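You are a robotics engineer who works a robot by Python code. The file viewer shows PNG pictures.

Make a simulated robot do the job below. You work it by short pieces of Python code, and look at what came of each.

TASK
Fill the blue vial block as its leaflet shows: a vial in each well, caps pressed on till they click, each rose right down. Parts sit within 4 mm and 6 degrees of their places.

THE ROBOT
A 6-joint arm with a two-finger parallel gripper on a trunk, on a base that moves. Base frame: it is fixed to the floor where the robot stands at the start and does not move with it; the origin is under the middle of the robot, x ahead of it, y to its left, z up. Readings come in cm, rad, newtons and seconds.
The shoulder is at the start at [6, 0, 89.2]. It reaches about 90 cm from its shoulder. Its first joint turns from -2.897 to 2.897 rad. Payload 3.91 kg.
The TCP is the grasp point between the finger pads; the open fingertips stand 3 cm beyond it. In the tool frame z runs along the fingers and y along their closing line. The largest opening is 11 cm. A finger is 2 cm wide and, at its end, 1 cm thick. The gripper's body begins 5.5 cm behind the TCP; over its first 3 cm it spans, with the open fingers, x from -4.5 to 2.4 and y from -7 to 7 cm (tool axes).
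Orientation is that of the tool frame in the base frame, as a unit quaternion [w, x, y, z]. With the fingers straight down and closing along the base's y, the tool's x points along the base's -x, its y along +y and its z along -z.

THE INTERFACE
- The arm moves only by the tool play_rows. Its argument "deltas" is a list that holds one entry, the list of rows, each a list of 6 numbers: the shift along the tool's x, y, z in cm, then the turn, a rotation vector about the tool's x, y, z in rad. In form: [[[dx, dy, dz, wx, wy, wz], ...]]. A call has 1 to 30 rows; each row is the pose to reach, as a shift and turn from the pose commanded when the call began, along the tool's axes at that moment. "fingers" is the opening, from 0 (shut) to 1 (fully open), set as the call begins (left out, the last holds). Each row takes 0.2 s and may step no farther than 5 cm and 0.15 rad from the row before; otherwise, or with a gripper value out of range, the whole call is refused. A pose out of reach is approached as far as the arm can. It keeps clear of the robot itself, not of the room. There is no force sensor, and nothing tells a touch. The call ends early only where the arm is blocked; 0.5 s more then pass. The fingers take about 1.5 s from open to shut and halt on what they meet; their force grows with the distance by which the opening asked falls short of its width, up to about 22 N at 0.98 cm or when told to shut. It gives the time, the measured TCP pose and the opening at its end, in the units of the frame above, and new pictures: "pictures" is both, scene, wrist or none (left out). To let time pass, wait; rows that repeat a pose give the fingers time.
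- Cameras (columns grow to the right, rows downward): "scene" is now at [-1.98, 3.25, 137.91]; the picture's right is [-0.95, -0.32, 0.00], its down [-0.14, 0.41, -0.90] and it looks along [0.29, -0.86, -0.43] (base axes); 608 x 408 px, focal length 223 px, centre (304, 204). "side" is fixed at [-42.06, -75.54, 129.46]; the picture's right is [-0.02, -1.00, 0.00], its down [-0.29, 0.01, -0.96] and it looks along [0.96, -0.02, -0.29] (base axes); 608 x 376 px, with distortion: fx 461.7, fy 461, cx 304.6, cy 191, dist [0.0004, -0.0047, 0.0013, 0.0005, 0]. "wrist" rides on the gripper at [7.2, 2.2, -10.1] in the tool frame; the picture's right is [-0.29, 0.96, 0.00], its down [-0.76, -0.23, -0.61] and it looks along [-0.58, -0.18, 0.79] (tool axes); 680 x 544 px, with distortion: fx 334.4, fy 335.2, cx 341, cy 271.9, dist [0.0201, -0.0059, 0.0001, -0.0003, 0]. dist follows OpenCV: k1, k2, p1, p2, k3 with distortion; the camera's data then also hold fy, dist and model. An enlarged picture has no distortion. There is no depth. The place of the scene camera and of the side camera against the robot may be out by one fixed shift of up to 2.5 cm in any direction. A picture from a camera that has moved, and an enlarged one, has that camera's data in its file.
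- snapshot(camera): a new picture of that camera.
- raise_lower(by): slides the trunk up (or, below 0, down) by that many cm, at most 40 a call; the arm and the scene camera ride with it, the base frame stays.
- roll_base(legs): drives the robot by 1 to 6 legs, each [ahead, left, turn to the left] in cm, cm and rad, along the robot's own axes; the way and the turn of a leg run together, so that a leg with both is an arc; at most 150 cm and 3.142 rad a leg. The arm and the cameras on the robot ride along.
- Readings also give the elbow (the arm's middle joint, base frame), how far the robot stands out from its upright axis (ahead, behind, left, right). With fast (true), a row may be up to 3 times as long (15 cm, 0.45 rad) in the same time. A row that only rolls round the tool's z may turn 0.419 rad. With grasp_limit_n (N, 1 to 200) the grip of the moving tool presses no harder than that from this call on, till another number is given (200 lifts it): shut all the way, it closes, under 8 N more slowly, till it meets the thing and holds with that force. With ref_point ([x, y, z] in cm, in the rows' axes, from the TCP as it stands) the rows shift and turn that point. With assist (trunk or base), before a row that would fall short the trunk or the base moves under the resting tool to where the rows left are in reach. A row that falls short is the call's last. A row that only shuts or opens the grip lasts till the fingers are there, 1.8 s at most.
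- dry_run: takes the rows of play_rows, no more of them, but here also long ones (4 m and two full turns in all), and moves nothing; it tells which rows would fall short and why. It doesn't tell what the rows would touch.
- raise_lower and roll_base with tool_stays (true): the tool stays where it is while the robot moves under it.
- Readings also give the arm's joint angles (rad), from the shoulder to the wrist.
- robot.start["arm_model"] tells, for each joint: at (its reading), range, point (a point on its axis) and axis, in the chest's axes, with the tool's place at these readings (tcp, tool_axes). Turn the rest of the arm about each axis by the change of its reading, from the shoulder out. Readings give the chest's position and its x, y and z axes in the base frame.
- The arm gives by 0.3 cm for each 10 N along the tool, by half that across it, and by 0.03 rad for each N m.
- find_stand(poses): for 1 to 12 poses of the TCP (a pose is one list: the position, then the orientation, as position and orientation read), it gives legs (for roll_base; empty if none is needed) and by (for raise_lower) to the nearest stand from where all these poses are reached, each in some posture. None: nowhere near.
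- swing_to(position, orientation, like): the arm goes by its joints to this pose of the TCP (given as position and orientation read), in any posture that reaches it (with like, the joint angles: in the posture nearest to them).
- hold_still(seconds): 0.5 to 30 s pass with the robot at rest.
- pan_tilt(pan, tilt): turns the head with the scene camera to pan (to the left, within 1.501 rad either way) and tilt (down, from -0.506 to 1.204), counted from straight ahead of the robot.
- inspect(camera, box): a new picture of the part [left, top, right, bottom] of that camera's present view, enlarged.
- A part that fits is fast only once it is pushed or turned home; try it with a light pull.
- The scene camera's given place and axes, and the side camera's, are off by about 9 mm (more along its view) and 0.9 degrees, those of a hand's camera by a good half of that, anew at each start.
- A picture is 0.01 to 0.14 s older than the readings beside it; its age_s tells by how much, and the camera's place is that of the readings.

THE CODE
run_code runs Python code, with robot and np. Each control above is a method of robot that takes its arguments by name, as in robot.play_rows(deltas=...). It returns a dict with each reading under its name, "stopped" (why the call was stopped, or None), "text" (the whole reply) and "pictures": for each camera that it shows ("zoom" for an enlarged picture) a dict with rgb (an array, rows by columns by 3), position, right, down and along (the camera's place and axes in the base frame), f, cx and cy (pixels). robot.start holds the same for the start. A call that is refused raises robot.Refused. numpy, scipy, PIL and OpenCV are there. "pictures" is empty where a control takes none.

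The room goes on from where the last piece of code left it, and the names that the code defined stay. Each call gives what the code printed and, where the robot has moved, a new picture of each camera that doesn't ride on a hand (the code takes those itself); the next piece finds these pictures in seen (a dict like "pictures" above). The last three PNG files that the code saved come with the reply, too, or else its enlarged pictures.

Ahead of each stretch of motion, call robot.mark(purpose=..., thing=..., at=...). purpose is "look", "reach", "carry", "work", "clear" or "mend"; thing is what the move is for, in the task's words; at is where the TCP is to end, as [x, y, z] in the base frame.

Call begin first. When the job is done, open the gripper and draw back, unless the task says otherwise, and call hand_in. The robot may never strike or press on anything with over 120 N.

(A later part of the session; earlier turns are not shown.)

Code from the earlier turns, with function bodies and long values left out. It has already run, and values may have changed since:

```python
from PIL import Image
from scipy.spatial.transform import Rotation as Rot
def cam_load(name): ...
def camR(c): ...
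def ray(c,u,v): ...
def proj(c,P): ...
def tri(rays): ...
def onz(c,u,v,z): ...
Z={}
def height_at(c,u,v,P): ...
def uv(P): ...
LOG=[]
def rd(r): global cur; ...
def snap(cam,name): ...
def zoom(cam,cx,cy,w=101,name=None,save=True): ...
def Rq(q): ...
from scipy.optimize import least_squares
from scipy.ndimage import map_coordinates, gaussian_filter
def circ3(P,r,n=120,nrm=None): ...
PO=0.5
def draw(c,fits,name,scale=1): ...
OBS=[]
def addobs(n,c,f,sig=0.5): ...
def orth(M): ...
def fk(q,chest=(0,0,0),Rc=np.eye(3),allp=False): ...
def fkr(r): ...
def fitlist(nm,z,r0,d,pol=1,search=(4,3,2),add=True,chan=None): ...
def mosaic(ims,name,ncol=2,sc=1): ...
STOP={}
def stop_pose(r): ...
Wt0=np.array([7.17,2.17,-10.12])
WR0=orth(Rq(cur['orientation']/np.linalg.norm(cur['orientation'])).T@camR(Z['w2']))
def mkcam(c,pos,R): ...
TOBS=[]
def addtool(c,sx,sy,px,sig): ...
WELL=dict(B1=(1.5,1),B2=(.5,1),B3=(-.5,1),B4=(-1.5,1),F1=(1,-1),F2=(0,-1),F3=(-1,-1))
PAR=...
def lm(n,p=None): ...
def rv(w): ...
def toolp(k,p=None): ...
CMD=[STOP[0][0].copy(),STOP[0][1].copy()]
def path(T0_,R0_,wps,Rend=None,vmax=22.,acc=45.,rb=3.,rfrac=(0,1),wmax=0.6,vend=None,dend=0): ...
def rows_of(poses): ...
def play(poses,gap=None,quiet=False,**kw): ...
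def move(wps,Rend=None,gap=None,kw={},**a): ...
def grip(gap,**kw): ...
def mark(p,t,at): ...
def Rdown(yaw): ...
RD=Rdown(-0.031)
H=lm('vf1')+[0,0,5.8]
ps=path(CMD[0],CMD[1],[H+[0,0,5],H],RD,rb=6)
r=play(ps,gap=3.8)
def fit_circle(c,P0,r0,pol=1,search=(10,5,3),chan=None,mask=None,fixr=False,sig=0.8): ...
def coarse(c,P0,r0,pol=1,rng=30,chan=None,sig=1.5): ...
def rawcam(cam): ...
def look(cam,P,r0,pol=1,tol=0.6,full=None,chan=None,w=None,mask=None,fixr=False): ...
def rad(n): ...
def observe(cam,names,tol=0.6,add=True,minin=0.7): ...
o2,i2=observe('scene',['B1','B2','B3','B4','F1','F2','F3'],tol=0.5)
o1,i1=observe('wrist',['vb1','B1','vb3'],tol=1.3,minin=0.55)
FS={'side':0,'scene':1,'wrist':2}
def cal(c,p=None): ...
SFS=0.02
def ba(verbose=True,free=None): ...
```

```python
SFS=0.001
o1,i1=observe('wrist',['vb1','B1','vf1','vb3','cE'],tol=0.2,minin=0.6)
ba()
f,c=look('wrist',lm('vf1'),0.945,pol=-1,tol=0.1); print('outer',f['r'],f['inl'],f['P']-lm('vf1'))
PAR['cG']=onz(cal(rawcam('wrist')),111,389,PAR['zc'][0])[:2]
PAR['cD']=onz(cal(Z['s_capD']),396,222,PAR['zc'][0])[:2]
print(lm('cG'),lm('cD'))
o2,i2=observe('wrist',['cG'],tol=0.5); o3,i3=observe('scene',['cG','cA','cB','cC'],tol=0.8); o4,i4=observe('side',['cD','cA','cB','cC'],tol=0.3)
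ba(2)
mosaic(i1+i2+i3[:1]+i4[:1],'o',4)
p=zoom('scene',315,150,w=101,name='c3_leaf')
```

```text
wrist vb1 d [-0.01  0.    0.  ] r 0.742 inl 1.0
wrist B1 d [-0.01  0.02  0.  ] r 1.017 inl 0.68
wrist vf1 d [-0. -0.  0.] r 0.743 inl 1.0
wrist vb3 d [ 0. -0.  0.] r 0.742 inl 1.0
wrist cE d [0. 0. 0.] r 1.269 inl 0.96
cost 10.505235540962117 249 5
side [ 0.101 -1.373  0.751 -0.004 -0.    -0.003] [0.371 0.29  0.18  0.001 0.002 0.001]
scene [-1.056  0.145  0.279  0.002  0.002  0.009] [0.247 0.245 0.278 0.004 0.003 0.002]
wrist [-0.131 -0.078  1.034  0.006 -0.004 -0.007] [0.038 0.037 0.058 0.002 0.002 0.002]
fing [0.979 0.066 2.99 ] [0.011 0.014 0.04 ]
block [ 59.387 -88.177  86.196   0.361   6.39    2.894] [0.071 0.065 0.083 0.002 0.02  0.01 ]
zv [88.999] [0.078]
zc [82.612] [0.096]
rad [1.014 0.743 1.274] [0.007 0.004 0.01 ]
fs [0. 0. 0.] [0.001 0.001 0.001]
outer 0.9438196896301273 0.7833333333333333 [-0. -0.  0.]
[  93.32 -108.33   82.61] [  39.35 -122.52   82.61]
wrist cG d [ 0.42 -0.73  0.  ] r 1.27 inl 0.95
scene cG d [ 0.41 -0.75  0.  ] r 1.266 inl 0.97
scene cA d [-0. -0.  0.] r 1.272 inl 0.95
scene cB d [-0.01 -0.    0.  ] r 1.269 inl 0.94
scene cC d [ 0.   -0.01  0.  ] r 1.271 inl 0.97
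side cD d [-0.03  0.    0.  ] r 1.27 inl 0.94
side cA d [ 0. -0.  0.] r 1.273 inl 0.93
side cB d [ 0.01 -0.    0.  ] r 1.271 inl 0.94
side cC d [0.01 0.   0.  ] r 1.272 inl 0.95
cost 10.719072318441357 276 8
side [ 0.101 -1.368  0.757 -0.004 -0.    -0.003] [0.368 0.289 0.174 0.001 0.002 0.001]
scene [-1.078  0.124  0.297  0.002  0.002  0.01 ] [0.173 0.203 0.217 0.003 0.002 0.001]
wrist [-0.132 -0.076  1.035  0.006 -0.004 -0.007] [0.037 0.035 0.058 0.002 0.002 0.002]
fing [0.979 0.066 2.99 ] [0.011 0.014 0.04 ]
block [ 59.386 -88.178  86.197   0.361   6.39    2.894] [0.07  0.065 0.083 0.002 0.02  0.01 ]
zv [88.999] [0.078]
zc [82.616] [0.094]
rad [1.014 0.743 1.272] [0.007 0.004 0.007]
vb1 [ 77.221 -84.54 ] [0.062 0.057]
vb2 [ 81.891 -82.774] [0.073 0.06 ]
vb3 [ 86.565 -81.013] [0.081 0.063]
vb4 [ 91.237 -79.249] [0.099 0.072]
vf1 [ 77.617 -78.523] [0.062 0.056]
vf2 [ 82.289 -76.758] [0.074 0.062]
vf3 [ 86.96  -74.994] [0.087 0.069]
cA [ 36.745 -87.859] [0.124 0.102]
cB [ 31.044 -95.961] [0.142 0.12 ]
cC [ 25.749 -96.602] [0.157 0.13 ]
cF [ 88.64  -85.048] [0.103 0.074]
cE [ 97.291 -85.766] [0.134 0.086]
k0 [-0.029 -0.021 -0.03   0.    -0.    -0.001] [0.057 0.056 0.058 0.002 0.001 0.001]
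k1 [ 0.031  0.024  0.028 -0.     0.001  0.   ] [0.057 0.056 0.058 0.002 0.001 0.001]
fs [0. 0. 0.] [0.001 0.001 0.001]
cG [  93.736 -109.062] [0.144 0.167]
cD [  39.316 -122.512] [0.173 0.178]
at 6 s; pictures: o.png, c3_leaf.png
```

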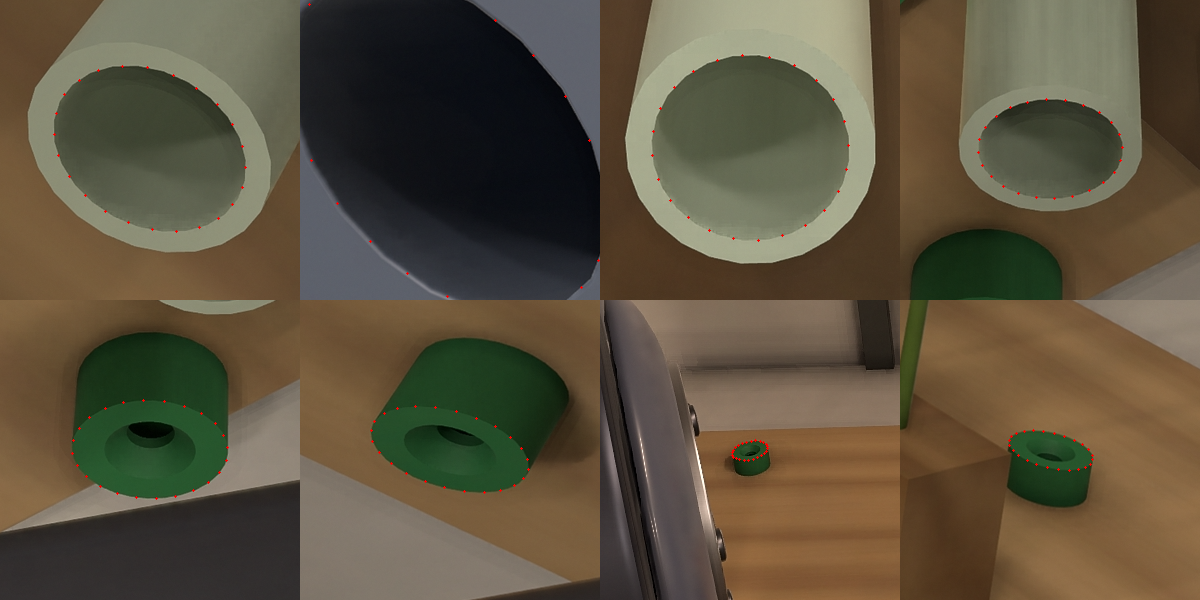

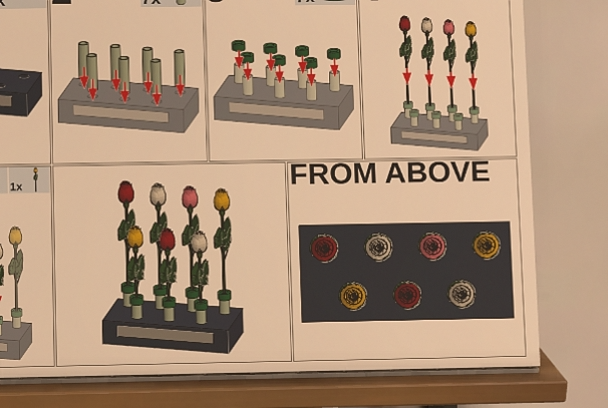

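```python
def actual(): return toolp(len(LOG)-1)
OFF=actual()[0]-CMD[0]; print('off',OFF)
G=lm('vf1')+[0,0,1.0]-OFF
move([G+[0,0,2.5],G],vmax=12,rb=1.5)
grip(0,grasp_limit_n=10)
f,c=look('wrist',lm('vf1'),0.743,tol=0.3); T,R=actual()
print('rim',f['P']-lm('vf1'),f['r'],f['inl'],'in tool',R.T@(f['P']-T))
Image.fromarray(draw(c,[f],None)).save('o.png')
p=snap('wrist','w4')
```

```text
off [-0.02  0.04 -0.09]
k 2 t 7.2 rows 4 cmd [ 77.63 -78.57  90.09] read-cmd [-0.07 -0.07 -0.29] fk-cmd [ 0.01 -0.04 -0.07] rot [3.3 3.2 0. ] gap 3.78 
k 3 t 8.6 rows 1 cmd [ 77.63 -78.57  90.09] read-cmd [-0.12 -0.13 -0.05] fk-cmd [ 0.02 -0.    0.04] rot [ 0.2  3.3 -0.1] gap 1.76 
rim [-0.06 -0.12  0.  ] 0.7432480429257241 0.6833333333333333 in tool [ 0.03 -0.01  1.09]
at 9 s; pictures: scene, side, o.png, w4.png
```

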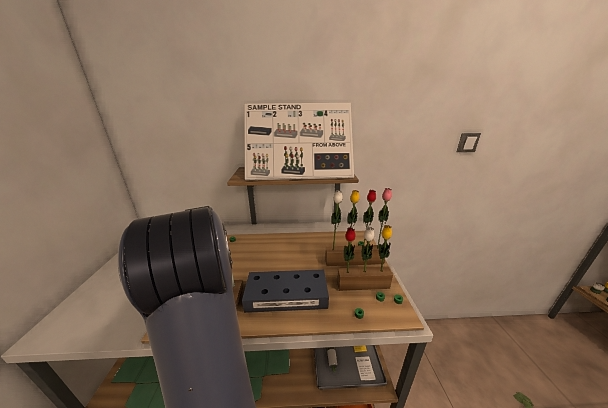

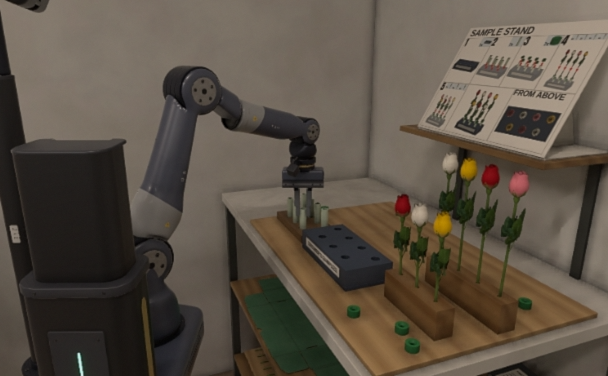

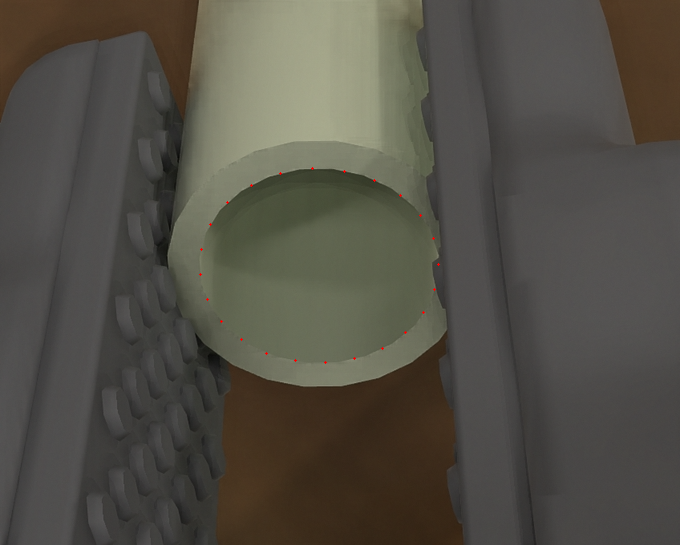

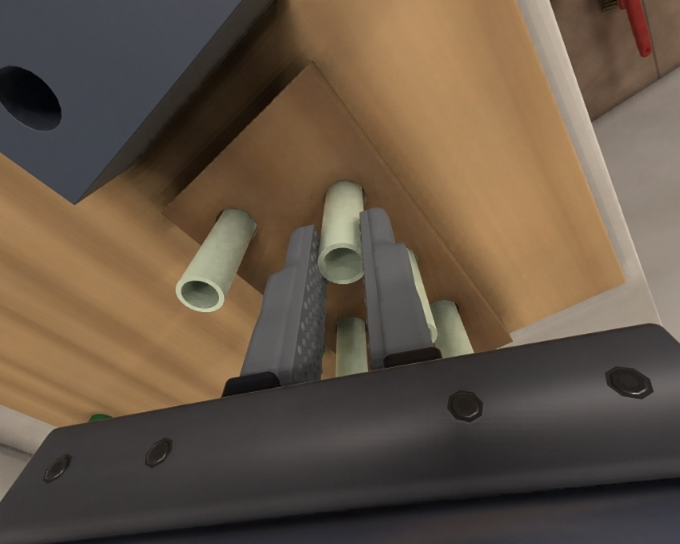

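```python
W=lm('F1'); H=np.r_[W[:2],95.9]-OFF
mark('carry','vial',np.r_[W[:2],90.6])
move([np.r_[CMD[0][:2],98.0],np.r_[H[:2],98.0],H],rb=[3.5,2])
PAR['k%d'%(len(LOG)-1)]=np.zeros(6)
p=snap('wrist','w5')
full=rawcam('wrist'); q=proj(cal(full),W)[0]
p=zoom('wrist',q[0],q[1]+20,w=113,name='w5_z')
q=proj(cal(rawcam('side')),W+[0,0,4])[0]
p=zoom('side',q[0],q[1],w=90,name='s5_z')
```

```text
k 4 t 10.9 rows 9 cmd [ 64.36 -83.26  95.99] read-cmd [-0.16 -0.02  0.05] fk-cmd [-0.02  0.12 -0.04] rot [-0.5  3.8  0.2] gap 1.76
at 11 s; pictures: scene, side, w5.png, w5_z.png, s5_z.png
```

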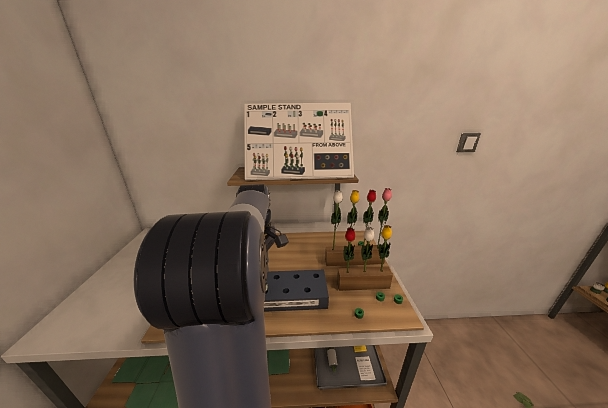

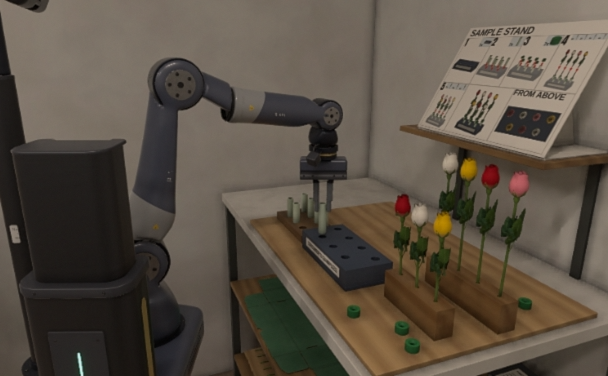

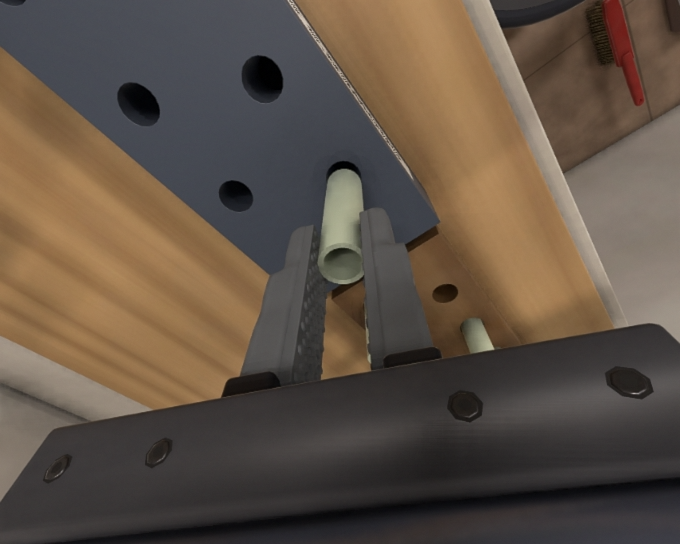

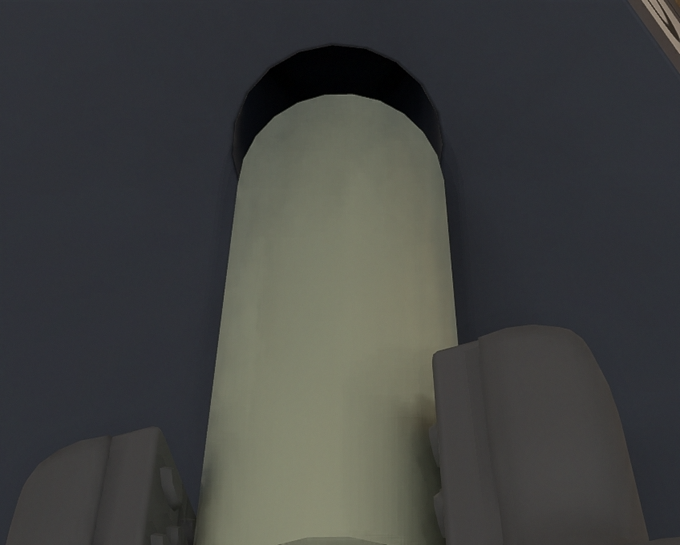

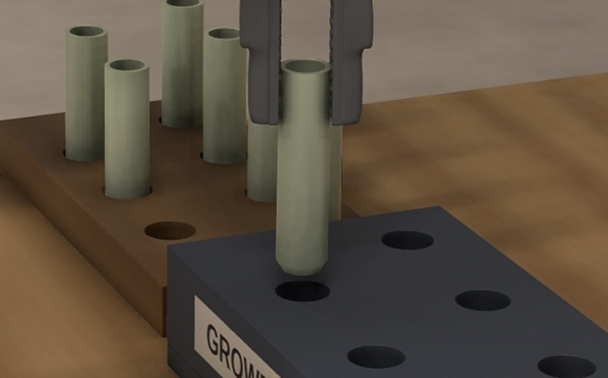

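```python
o1,i1=observe('wrist',['F2','B1','B2'],tol=0.3,minin=0.6)
ba(0,free=['k4','wrist','block','side','scene','k0','k1','zv','zc','rad','fing']+[k for k in PAR if k[0] in 'vc'])
print(PAR['k4'],PAR['block'],PAR['wrist'])
T,R=actual(); print('tcp',T,'well',lm('F1'))
cs=cal(Z['s5_z'])
for q in [(305,66),(302,261),(302,269)]: print(height_at(cs,*q,T))
ctop=T+R@[0,0,1.0]
f,c=look('wrist',ctop,0.743,tol=0.3); print('top',f['P'],f['r'],f['inl'])
fs_,c=look('side',ctop,0.743,tol=0.3); print('top side',fs_['P'],fs_['r'],fs_['inl'])
print('tri',tri([ray(f['c'],*f['px']),ray(fs_['c'],*fs_['px'])]))
cw=cal(Z['w5_z'])
for L in (7.1,7.3,7.5):
    P0=ctop-[0,0,L]
    g=fit_circle(cw,coarse(cw,P0,0.944,pol=-1,rng=25),0.944,pol=-1,search=(5,3),mask=lambda E,c0:E[:,1]<c0[1]-10,fixr=True); print(L,g['P'],g['inl'])
```

```text
wrist F2 d [-0.02 -0.02  0.  ] r 1.015 inl 0.68
wrist B1 d [ 0.31 -0.29  0.  ] r 0.998 inl 0.15
wrist B2 d [-0.02 -0.01  0.  ] r 1.015 inl 0.88
[ 0.01  0.01  0.01  0.   -0.    0.  ] [ 59.38 -88.19  86.19   0.36   6.39   2.89] [-0.13 -0.08  1.03  0.01 -0.   -0.01]
tcp [ 64.28 -83.2   96.01] well [ 64.33 -83.22  86.19]
[ 64.28 -83.17  94.91]
[ 64.28 -83.17  87.39]
[ 64.28 -83.17  87.08]
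top [ 64.19 -83.18  95.01] 0.7363619752910522 0.825
top side [ 63.96 -83.18  95.01] 0.7344274011337993 0.875
tri (array([ 64.25, -83.2 ,  94.91]), [0.00016545057375111282, 0.00016545057375087473])
7.1 [ 64.13 -83.11  87.91] 0.325
7.3 [ 64.2  -83.13  87.71] 0.43333333333333335
7.5 [ 64.26 -83.15  87.51] 0.4583333333333333
at 11 s; pictures: 103_zoom.png, 105_zoom.png, 107_zoom.png
```

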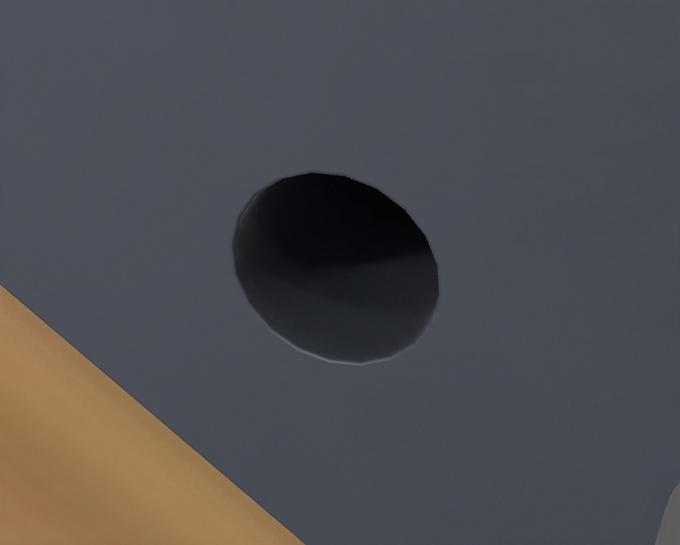

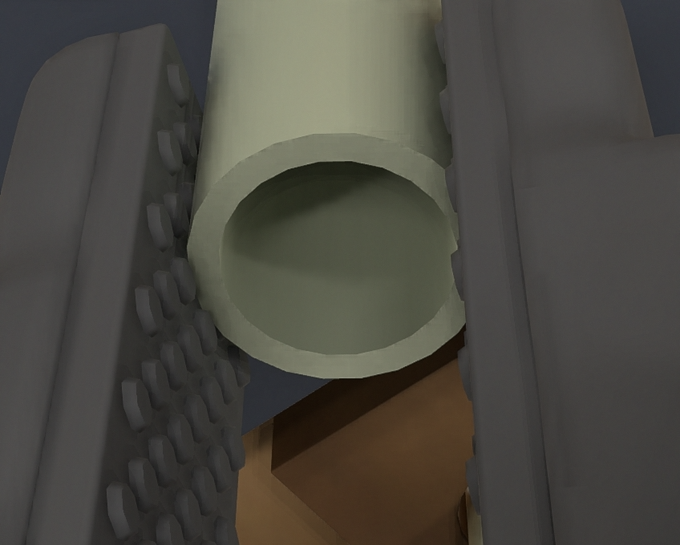

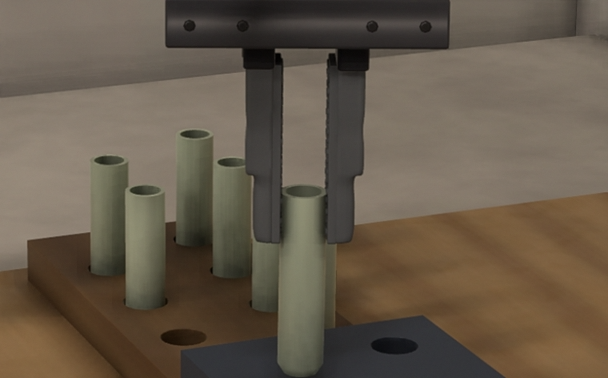

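```python
d=np.array([0.05,-0.04,90.82-T[2]])
move([CMD[0]+[d[0],d[1],-0.5],CMD[0]+d],vmax=7,rb=0.3)
def rim3(P,r0=0.743,pol=1,tol=0.4):
    f,c=look('wrist',P,r0,pol=pol,tol=tol); g,c2=look('side',P,r0,pol=pol,tol=tol)
    X,e=tri([ray(f['c'],*f['px']),ray(g['c'],*g['px'])]); return X,e[0],f,g
T,R=actual(); X,e,f,g=rim3(T+R@[0,0,1.1]); print(X,e,f['inl'],g['inl'],'in tool',R.T@(X-T),'well',lm('F1'))
```

```text
k 5 t 12.1 rows 5 cmd [ 64.41 -83.3   90.8 ] read-cmd [ 0.03 -0.    0.24] fk-cmd [0.05 0.09 0.24] rot [1.3 4.1 0.9] gap 1.77 
[ 64.42 -83.28  89.98] 0.032129161254925265 0.7833333333333333 1.0 in tool [ 0.03 -0.03  1.06] well [ 64.33 -83.22  86.19]
at 12 s; pictures: scene, side, 110_zoom.png, 112_zoom.png
```

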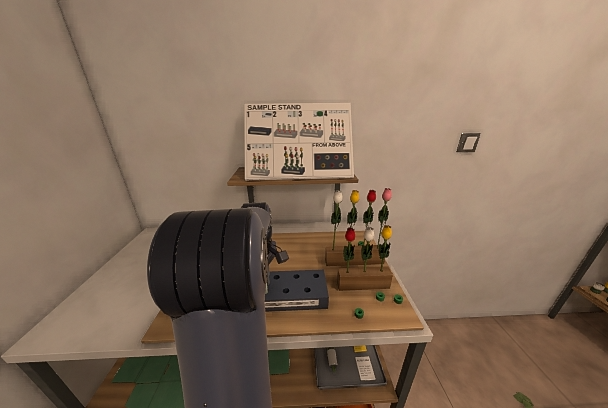

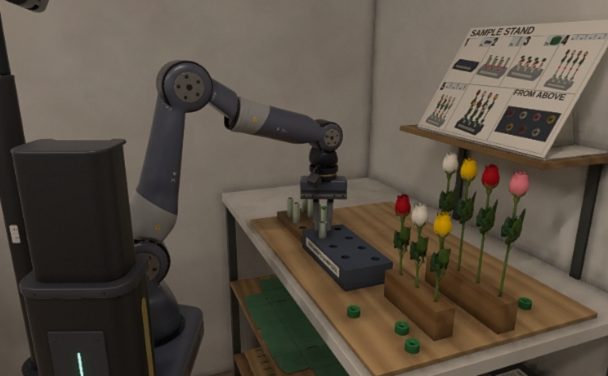

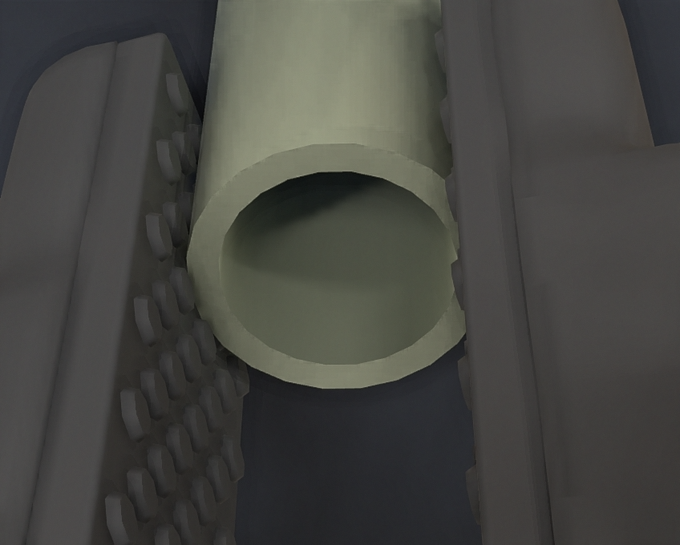

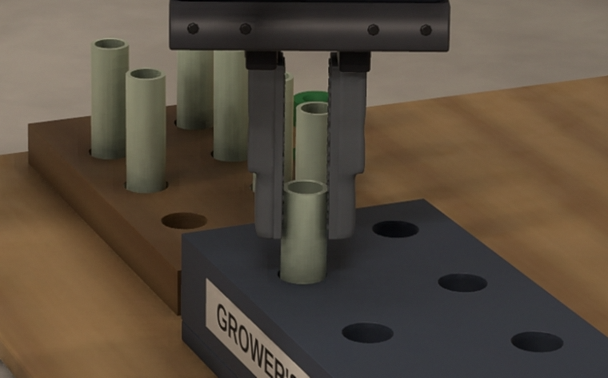

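```python
STAND={n:lm(n).copy() for n in ['vb1','vb2','vb3','vb4','vf2','vf3']}; STAND['F1']=np.r_[lm('F1')[:2],90.0]
OFF=np.array([-0.03,0.04,-0.02])
def segd(a,b,p):
    a,b,p=a[:2],b[:2],p[:2]; t=np.clip((p-a)@(b-a)/((b-a)@(b-a)),0,1); return np.linalg.norm(a+t*(b-a)-p)
def blockcheck(names=('B4','F3','B3')):
    full=rawcam('side'); out=[]
    for n in names:
        f,c=look('side',lm(n),1.015,tol=0.3,full=full); out.append((n,np.round(f['P']-lm(n),2)[:2].tolist(),round(f['inl'],2)))
    print('block',out)
def release(thing,gap=3.8):
    mark('clear',thing,CMD[0]+[0,0,4]); grip(gap,quiet=True)
def fetch_vial(v):
    G=lm(v)+[0,0,1.05]-OFF
    mark('reach','vial',G+OFF)
    move([np.r_[CMD[0][:2],96.0],np.r_[G[:2],96.0],G],rb=[2.5,3],vend=8,dend=2.5)
    grip(0,grasp_limit_n=10)
    T,R=actual(); f,c=look('wrist',T+R@[0,0,1.05],0.743,tol=0.4); it=R.T@(f['P']-T); print('in tool',it,round(f['r'],3),round(f['inl'],2))
    assert 1.6<cur['finger_gap']<1.95 and f['inl']>0.5 and abs(it[0])<0.35
    STAND.pop(v); return it
def put_vial(w,it):
    Wp=lm(w); G=np.r_[(Wp-CMD[1]@np.r_[it[:2],0])[:2],90.98]-OFF
    near=min([segd(CMD[0],G,p) for p in STAND.values()]); h=100.6 if near<3.2 else 98.6
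    mark('carry','vial',G+OFF)
    move([np.r_[CMD[0][:2],h],np.r_[G[:2],h],G],rb=[2.5,2.2],vend=6,dend=5.0)
    T,R=actual(); X,e,f,g=rim3(T+R@[0,0,1.05]); print('rim',X,round(e,3),round(f['inl'],2),round(g['inl'],2),'well',Wp)
    assert abs(X[2]-90.0)<0.2
    STAND[w]=np.r_[Wp[:2],90.0]
release('vial')
it=fetch_vial('vb1')
blockcheck()
put_vial('B1',it)
```

```text
k 7 t 15.5 rows 10 cmd [ 77.25 -84.59  90.06] read-cmd [-0.1  -0.11  0.01] fk-cmd [ 0.06 -0.01  0.02] rot [-0.4  4.3  0.8] gap 3.78 
k 8 t 17.3 rows 1 cmd [ 77.25 -84.59  90.06] read-cmd [-0.15 -0.16 -0.01] fk-cmd [ 0.06 -0.07  0.07] rot [-2.4 -0.9  2. ] gap 1.75 
in tool [ 0.08 -0.01  1.05] 0.748 0.69
block [('B4', [-0.0, 0.01], 1.0), ('F3', [-0.01, 0.01], 1.0), ('B3', [-0.01, -0.0], 1.0)]
k 9 t 20.2 rows 12 cmd [ 69.48 -87.54  91.  ] read-cmd [-0.07  0.07 -0.07] fk-cmd [0.01 0.07 0.04] rot [-0.6  0.6  2. ] gap 1.75 
rim [ 69.35 -87.49  89.97] 0.014 0.77 1.0 well [ 69.37 -87.51  86.19]
at 20 s; pictures: scene, side, 122_zoom.png, 125_zoom.png, 127_zoom.png
```

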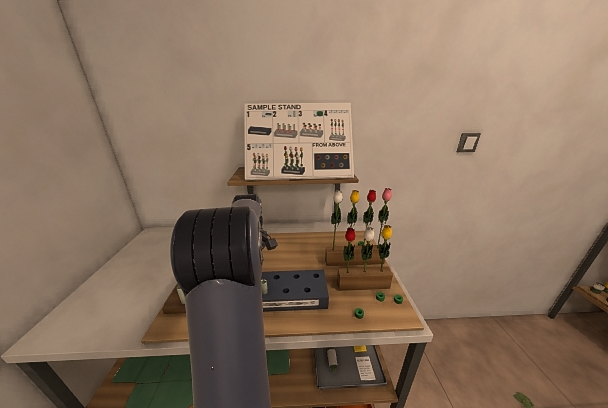

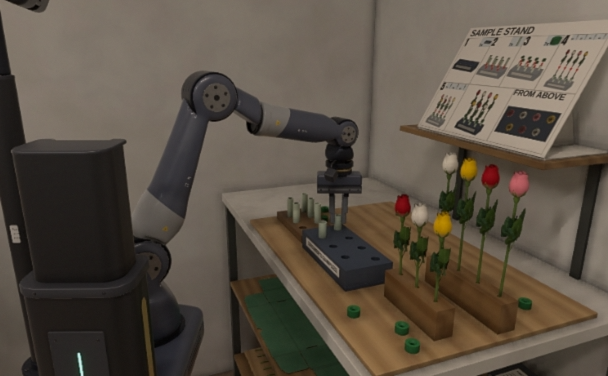

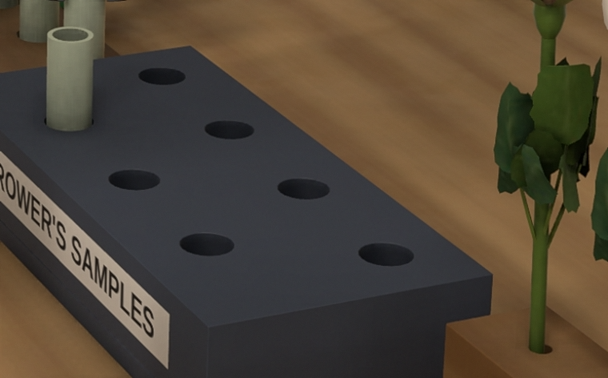

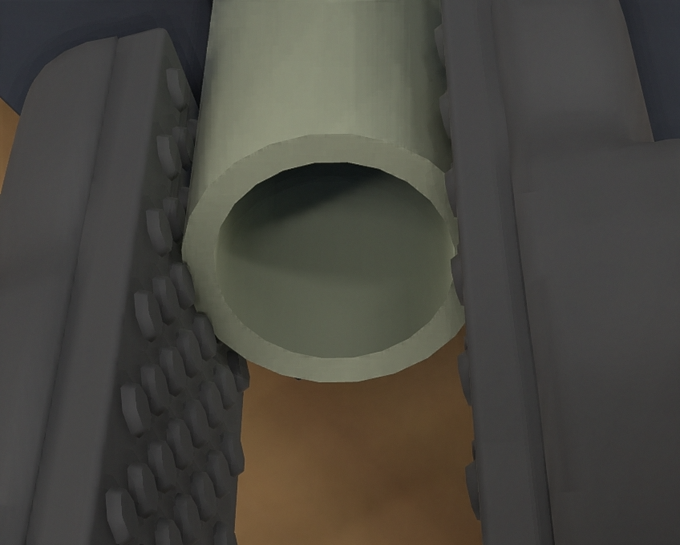

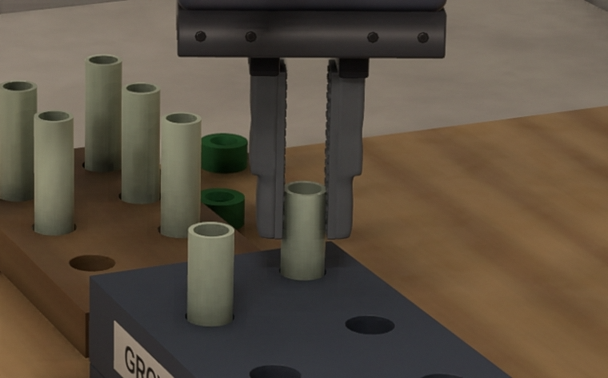

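```python
for v,w in [('vb2','B2'),('vf2','F2')]:
    release('vial'); it=fetch_vial(v); blockcheck(); put_vial(w,it)
```

```text
k 11 t 23.8 rows 10 cmd [ 81.92 -82.82  90.06] read-cmd [-0.06 -0.1   0.01] fk-cmd [ 0.04 -0.07  0.04] rot [-0.5  0.6  1.5] gap 3.77 
k 12 t 25.6 rows 1 cmd [ 81.92 -82.82  90.06] read-cmd [-0.04 -0.09  0.06] fk-cmd [ 0.07 -0.01  0.07] rot [1.6 3.  0.7] gap 1.75 
in tool [0.12 0.02 1.05] 0.737 0.79
block [('B4', [-0.0, 0.01], 1.0), ('F3', [-0.01, 0.01], 0.98), ('B3', [-0.01, 0.0], 1.0)]
k 13 t 29.1 rows 16 cmd [ 63.54 -89.83  91.  ] read-cmd [-0.08 -0.11  0.13] fk-cmd [ 0.01 -0.    0.18] rot [-1.1  0.5  1.7] gap 1.75 
rim [ 63.47 -89.87  89.99] 0.02 0.81 1.0 well [ 63.39 -89.77  86.19]
k 15 t 32.7 rows 12 cmd [ 82.32 -76.8   90.06] read-cmd [-0.07 -0.09  0.08] fk-cmd [0.06 0.05 0.13] rot [-0.3  1.4  1.3] gap 3.77 
k 16 t 34.5 rows 1 cmd [ 82.32 -76.8   90.06] read-cmd [-0.07 -0.11  0.09] fk-cmd [0.06 0.03 0.03] rot [2.5 5.1 1.3] gap 1.76 
in tool [0.06 0.02 1.05] 0.734 0.69
block [('B4', [-0.0, 0.01], 1.0), ('F3', [-0.0, 0.01], 1.0), ('B3', [-0.01, -0.0], 1.0)]
k 17 t 38.3 rows 18 cmd [ 58.44 -85.55  91.  ] read-cmd [-0.06 -0.1   0.13] fk-cmd [0.04 0.04 0.2 ] rot [3.2 2.7 0.9] gap 1.76 
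rim [ 58.41 -85.56  90.06] 0.004 0.82 1.0 well [ 58.36 -85.48  86.19]
at 38 s; pictures: scene, side, 151_zoom.png, 154_zoom.png, 156_zoom.png
```

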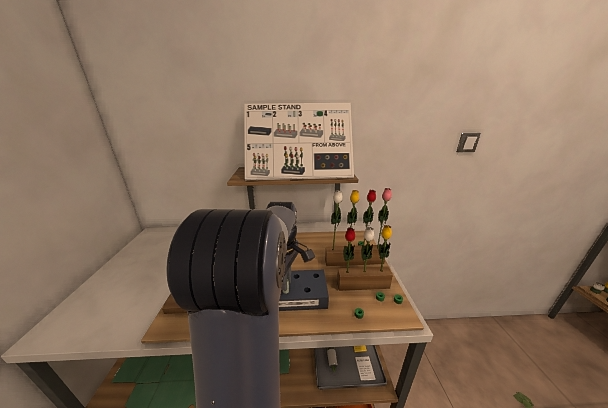

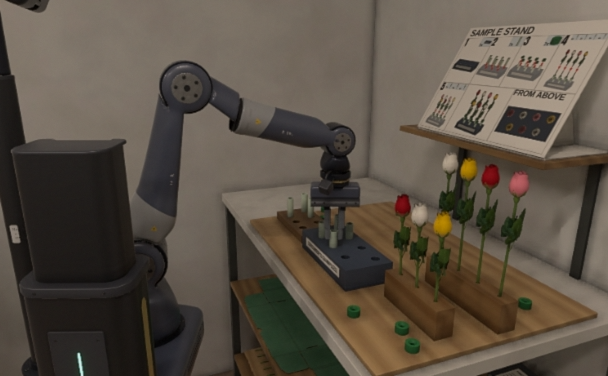

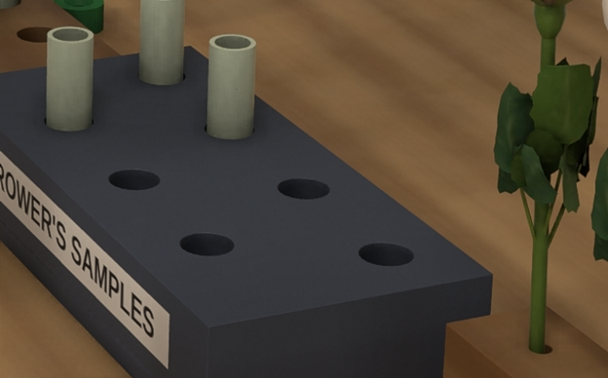

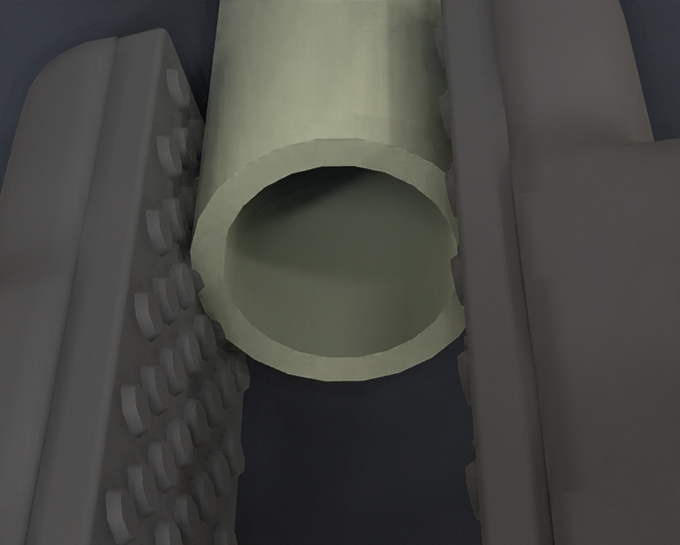

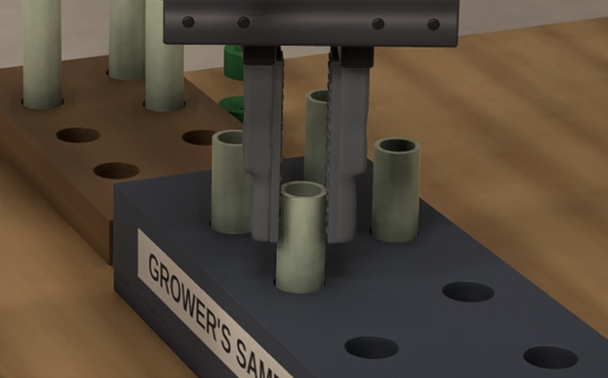

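```python
p=zoom('side',335,180,w=210,name='s17_hand')
p=zoom('scene',295,240,w=130,name='c17_hand')
p=zoom('scene',365,235,w=160,name='c17_roses')
T,R=actual(); print(T)
for nm in ['s17_hand','c17_hand']:
    c=cal(Z[nm]); print(nm,proj(c,[T,T+R@(Wt0+PAR['wrist'][:3]),T+R@[0,0,-20.5]]))
```

```text
[ 58.43 -85.58  91.17]
s17_hand [[301.23 323.43]
 [280.31 241.97]
 [307.75  71.28]]
c17_hand [[257.81 380.76]
 [352.46 310.47]
 [240.47  88.74]]
at 38 s; pictures: s17_hand.png, c17_hand.png, c17_roses.png
```

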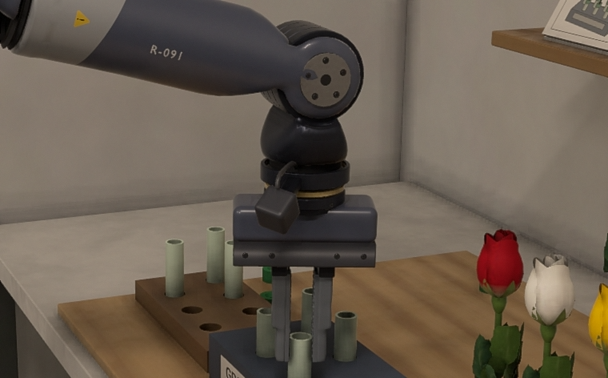

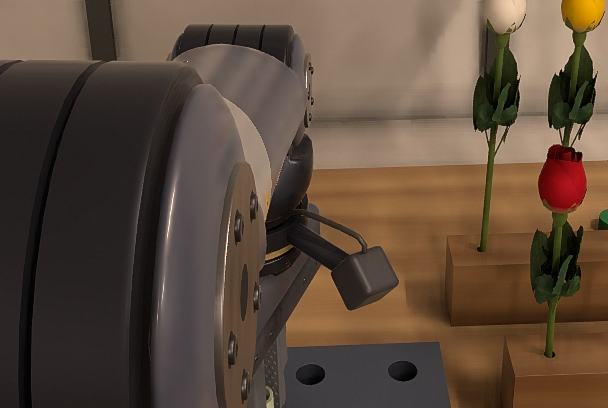

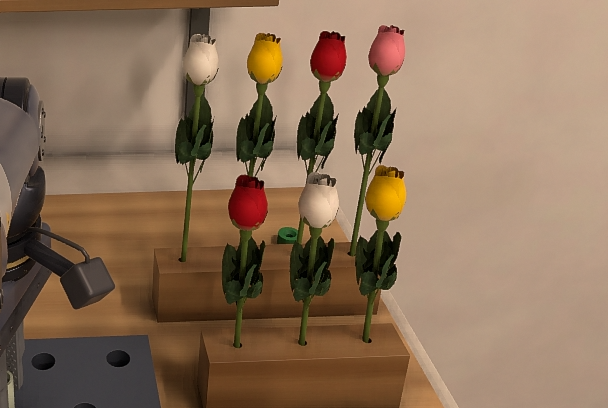

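```python
OFF=np.array([0.0,-0.02,0.05])
def put_vial(w,it,Rend=None):
    Rend=CMD[1] if Rend is None else Rend
    Wp=lm(w); G=np.r_[(Wp-Rend@np.r_[it[:2]*0.5,0])[:2],91.0]-OFF
    near=min([segd(CMD[0],G,p) for p in STAND.values()]); h=100.6 if near<3.2 else 98.6
    mark('carry','vial',G+OFF)
    move([np.r_[CMD[0][:2],h],np.r_[G[:2],h],G],Rend,rb=[2.5,2.2],vend=6,dend=5.0,rfrac=(0.15,0.75))
    T,R=actual(); X,e,f,g=rim3(T+R@[0,0,1.05]); print('rim',X,round(e,3),round(f['inl'],2),round(g['inl'],2),'well',Wp)
    assert abs(X[2]-90.0)<0.2
    STAND[w]=np.r_[Wp[:2],90.0]
for v,w in [('vb3','B3'),('vf3','F3')]:
    release('vial'); it=fetch_vial(v); blockcheck(('B4','F3')); put_vial(w,it)
```

```text
k 19 t 43.4 rows 14 cmd [ 86.56 -81.    89.99] read-cmd [-0.04  0.04  0.06] fk-cmd [0.01 0.01 0.12] rot [-0.6  1.1  1.2] gap 3.76 
k 20 t 45.0 rows 1 cmd [ 86.56 -81.    89.99] read-cmd [-0.03  0.03  0.08] fk-cmd [0.09 0.07 0.21] rot [1.5 4.1 1.2] gap 1.76 
in tool [-0.    0.02  1.05] 0.736 0.82
block [('B4', [-0.0, 0.01], 1.0), ('F3', [-0.0, 0.01], 1.0)]
k 21 t 49.6 rows 19 cmd [ 57.41 -92.02  90.95] read-cmd [-0.22  0.05  0.22] fk-cmd [-0.1   0.04  0.17] rot [-3.2  3.8 -0.5] gap 1.76 
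rim [ 57.3  -91.97  90.03] 0.002 0.8 1.0 well [ 57.41 -92.02  86.19]
k 23 t 54.6 rows 15 cmd [ 86.96 -74.98  89.99] read-cmd [ 0.01  0.04 -0.  ] fk-cmd [0.03 0.03 0.08] rot [-0.  -1.4  0.8] gap 3.76 
k 24 t 55.9 rows 1 cmd [ 86.96 -74.98  89.99] read-cmd [ 0.01  0.01 -0.  ] fk-cmd [ 0.09 -0.02  0.04] rot [ 0.9 -0.2  0.8] gap 1.76 
in tool [-0.04 -0.    1.05] 0.746 0.74
block [('B4', [-0.0, 0.01], 1.0), ('F3', [-0.0, 0.01], 0.98)]
k 25 t 60.5 rows 20 cmd [ 52.36 -87.72  90.95] read-cmd [-0.03 -0.09  0.09] fk-cmd [-0.01 -0.01  0.08] rot [ 0.8 -0.1  0. ] gap 1.75 
rim [ 52.35 -87.75  90.03] 0.013 0.84 1.0 well [ 52.38 -87.74  86.19]
at 60 s; pictures: scene, side, 181_zoom.png, 184_zoom.png, 186_zoom.png
```

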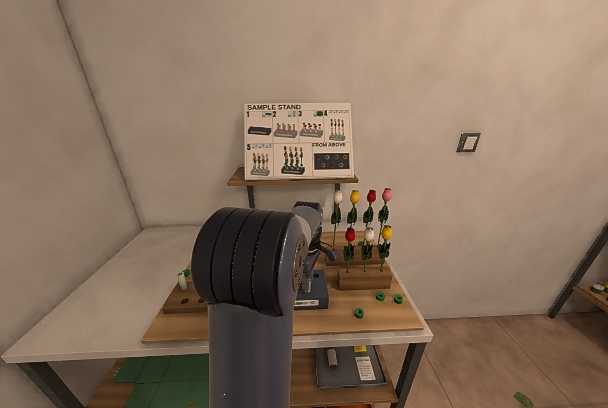

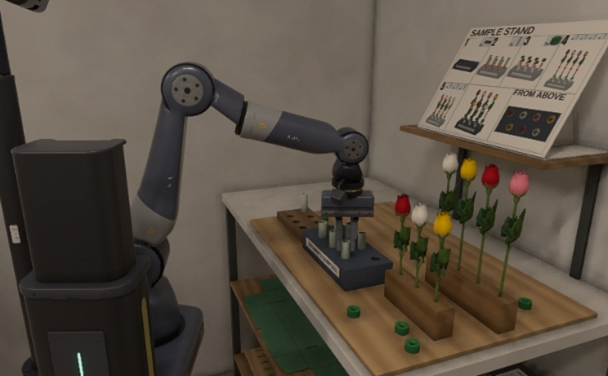

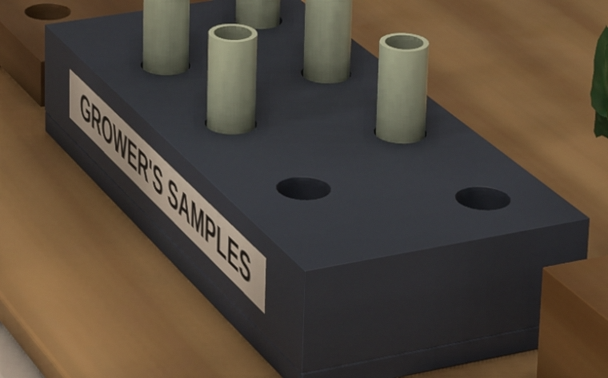

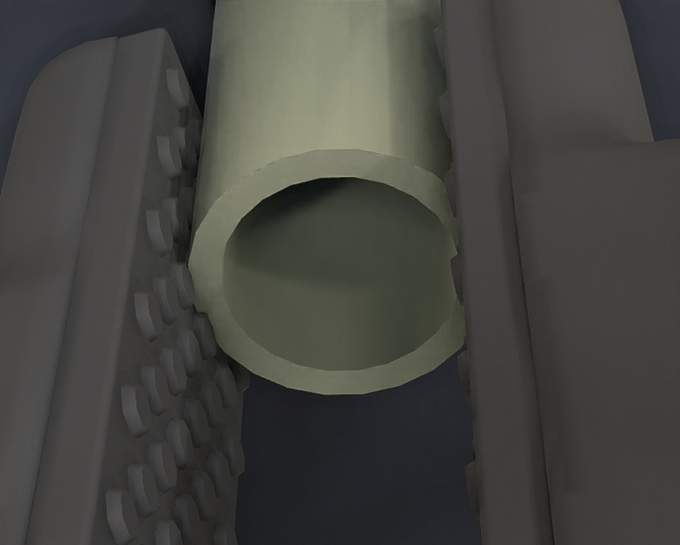

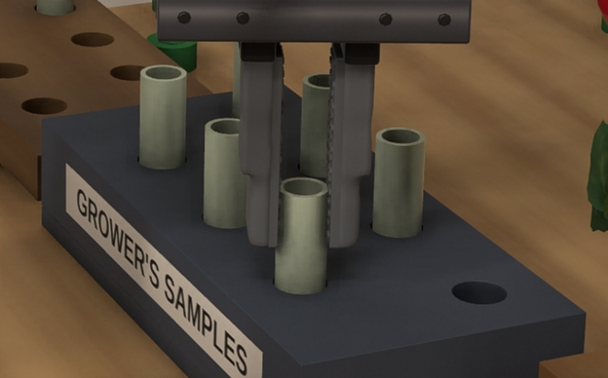

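```python
release('vial'); it=fetch_vial('vb4'); blockcheck(('B4',))
PAR['k%d'%(len(LOG)-1)]=np.zeros(6)
o1,i1=observe('wrist',['cE','cF','cG'],tol=0.3,add=False)
o2,i2=observe('side',['cE','cF'],tol=0.3,add=False)
RD2=Rdown(-0.3)
put_vial('B4',it,RD2)
p=snap('wrist','w29')
```

```text
k 27 t 66.0 rows 16 cmd [ 91.24 -79.24  89.99] read-cmd [-0.05 -0.06 -0.05] fk-cmd [-0.08  0.15  0.04] rot [ 0.9 -0.1  1.4] gap 3.76 
k 28 t 67.8 rows 1 cmd [ 91.24 -79.24  89.99] read-cmd [-0.04 -0.04  0.05] fk-cmd [-0.07  0.16  0.04] rot [-3.   3.4  0.7] gap 1.79 
in tool [-0.01  0.01  1.05] 0.74 0.86
block [('B4', [-0.01, 0.01], 1.0)]
wrist cE d [-0.07  0.07  0.  ] r 1.25 inl 0.18
wrist cF d [-0.03  0.08  0.  ] r 1.267 inl 0.93
wrist cG none
side cE d [-0.03 -0.02  0.  ] r 1.274 inl 0.93
side cF d [-0.01 -0.03 -0.  ] r 1.267 inl 0.89
k 29 t 72.5 rows 21 cmd [ 51.43 -94.27  90.95] read-cmd [-0.16 -0.    0.06] fk-cmd [-0.2   0.08  0.22] rot [1.4 1.6 0.2] gap 1.79 
rim [ 51.25 -94.22  90.06] 0.009 0.82 0.98 well [ 51.43 -94.28  86.19]
at 72 s; pictures: scene, side, w29.png
```

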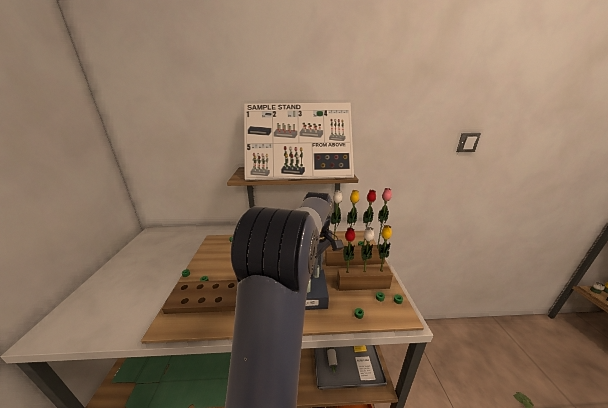

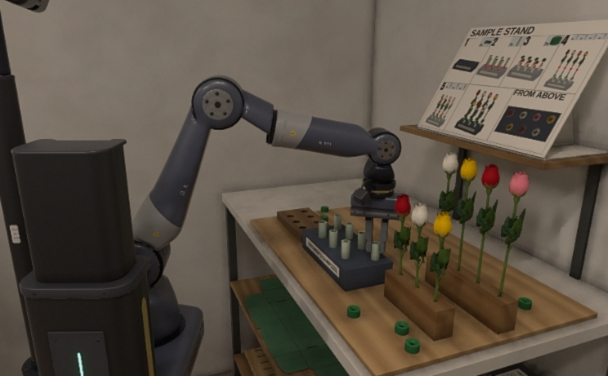

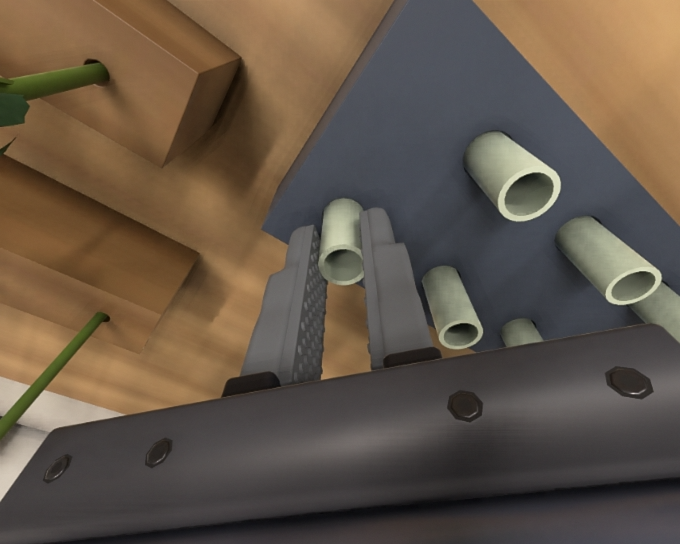

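```python
p=zoom('scene',365,200,w=101,name='c_Ltop')
p=zoom('scene',365,260,w=101,name='c_Smid')
p=zoom('side',485,185,w=110,name='s_Ltop')
```

```text
at 72 s; pictures: c_Ltop.png, c_Smid.png, s_Ltop.png
```

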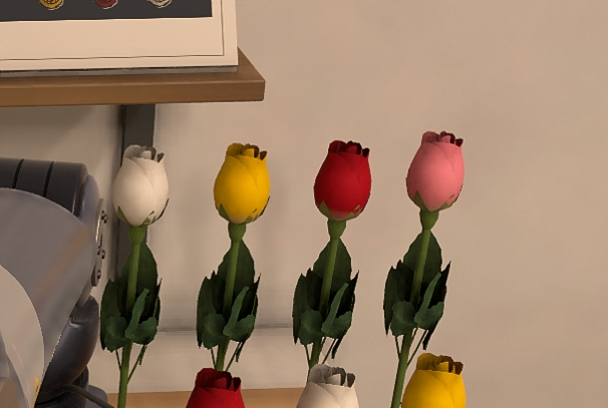

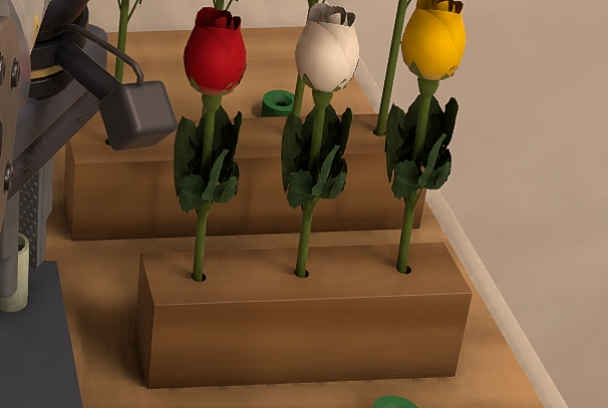

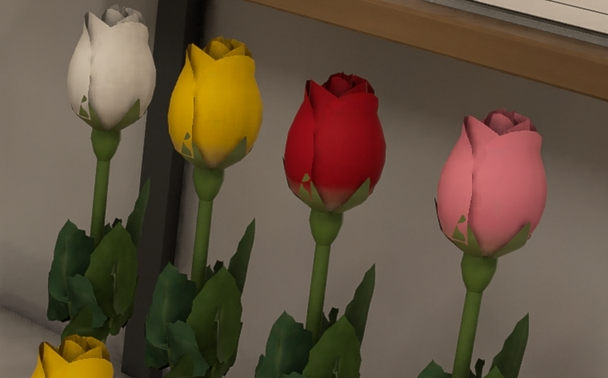

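```python
p=zoom('side',425,228,w=125,name='s_Stop')
p=zoom('side',450,300,w=160,name='s_hold')
p=zoom('scene',295,195,w=150,name='c_shelf')
```

```text
at 72 s; pictures: s_Stop.png, s_hold.png, c_shelf.png
```

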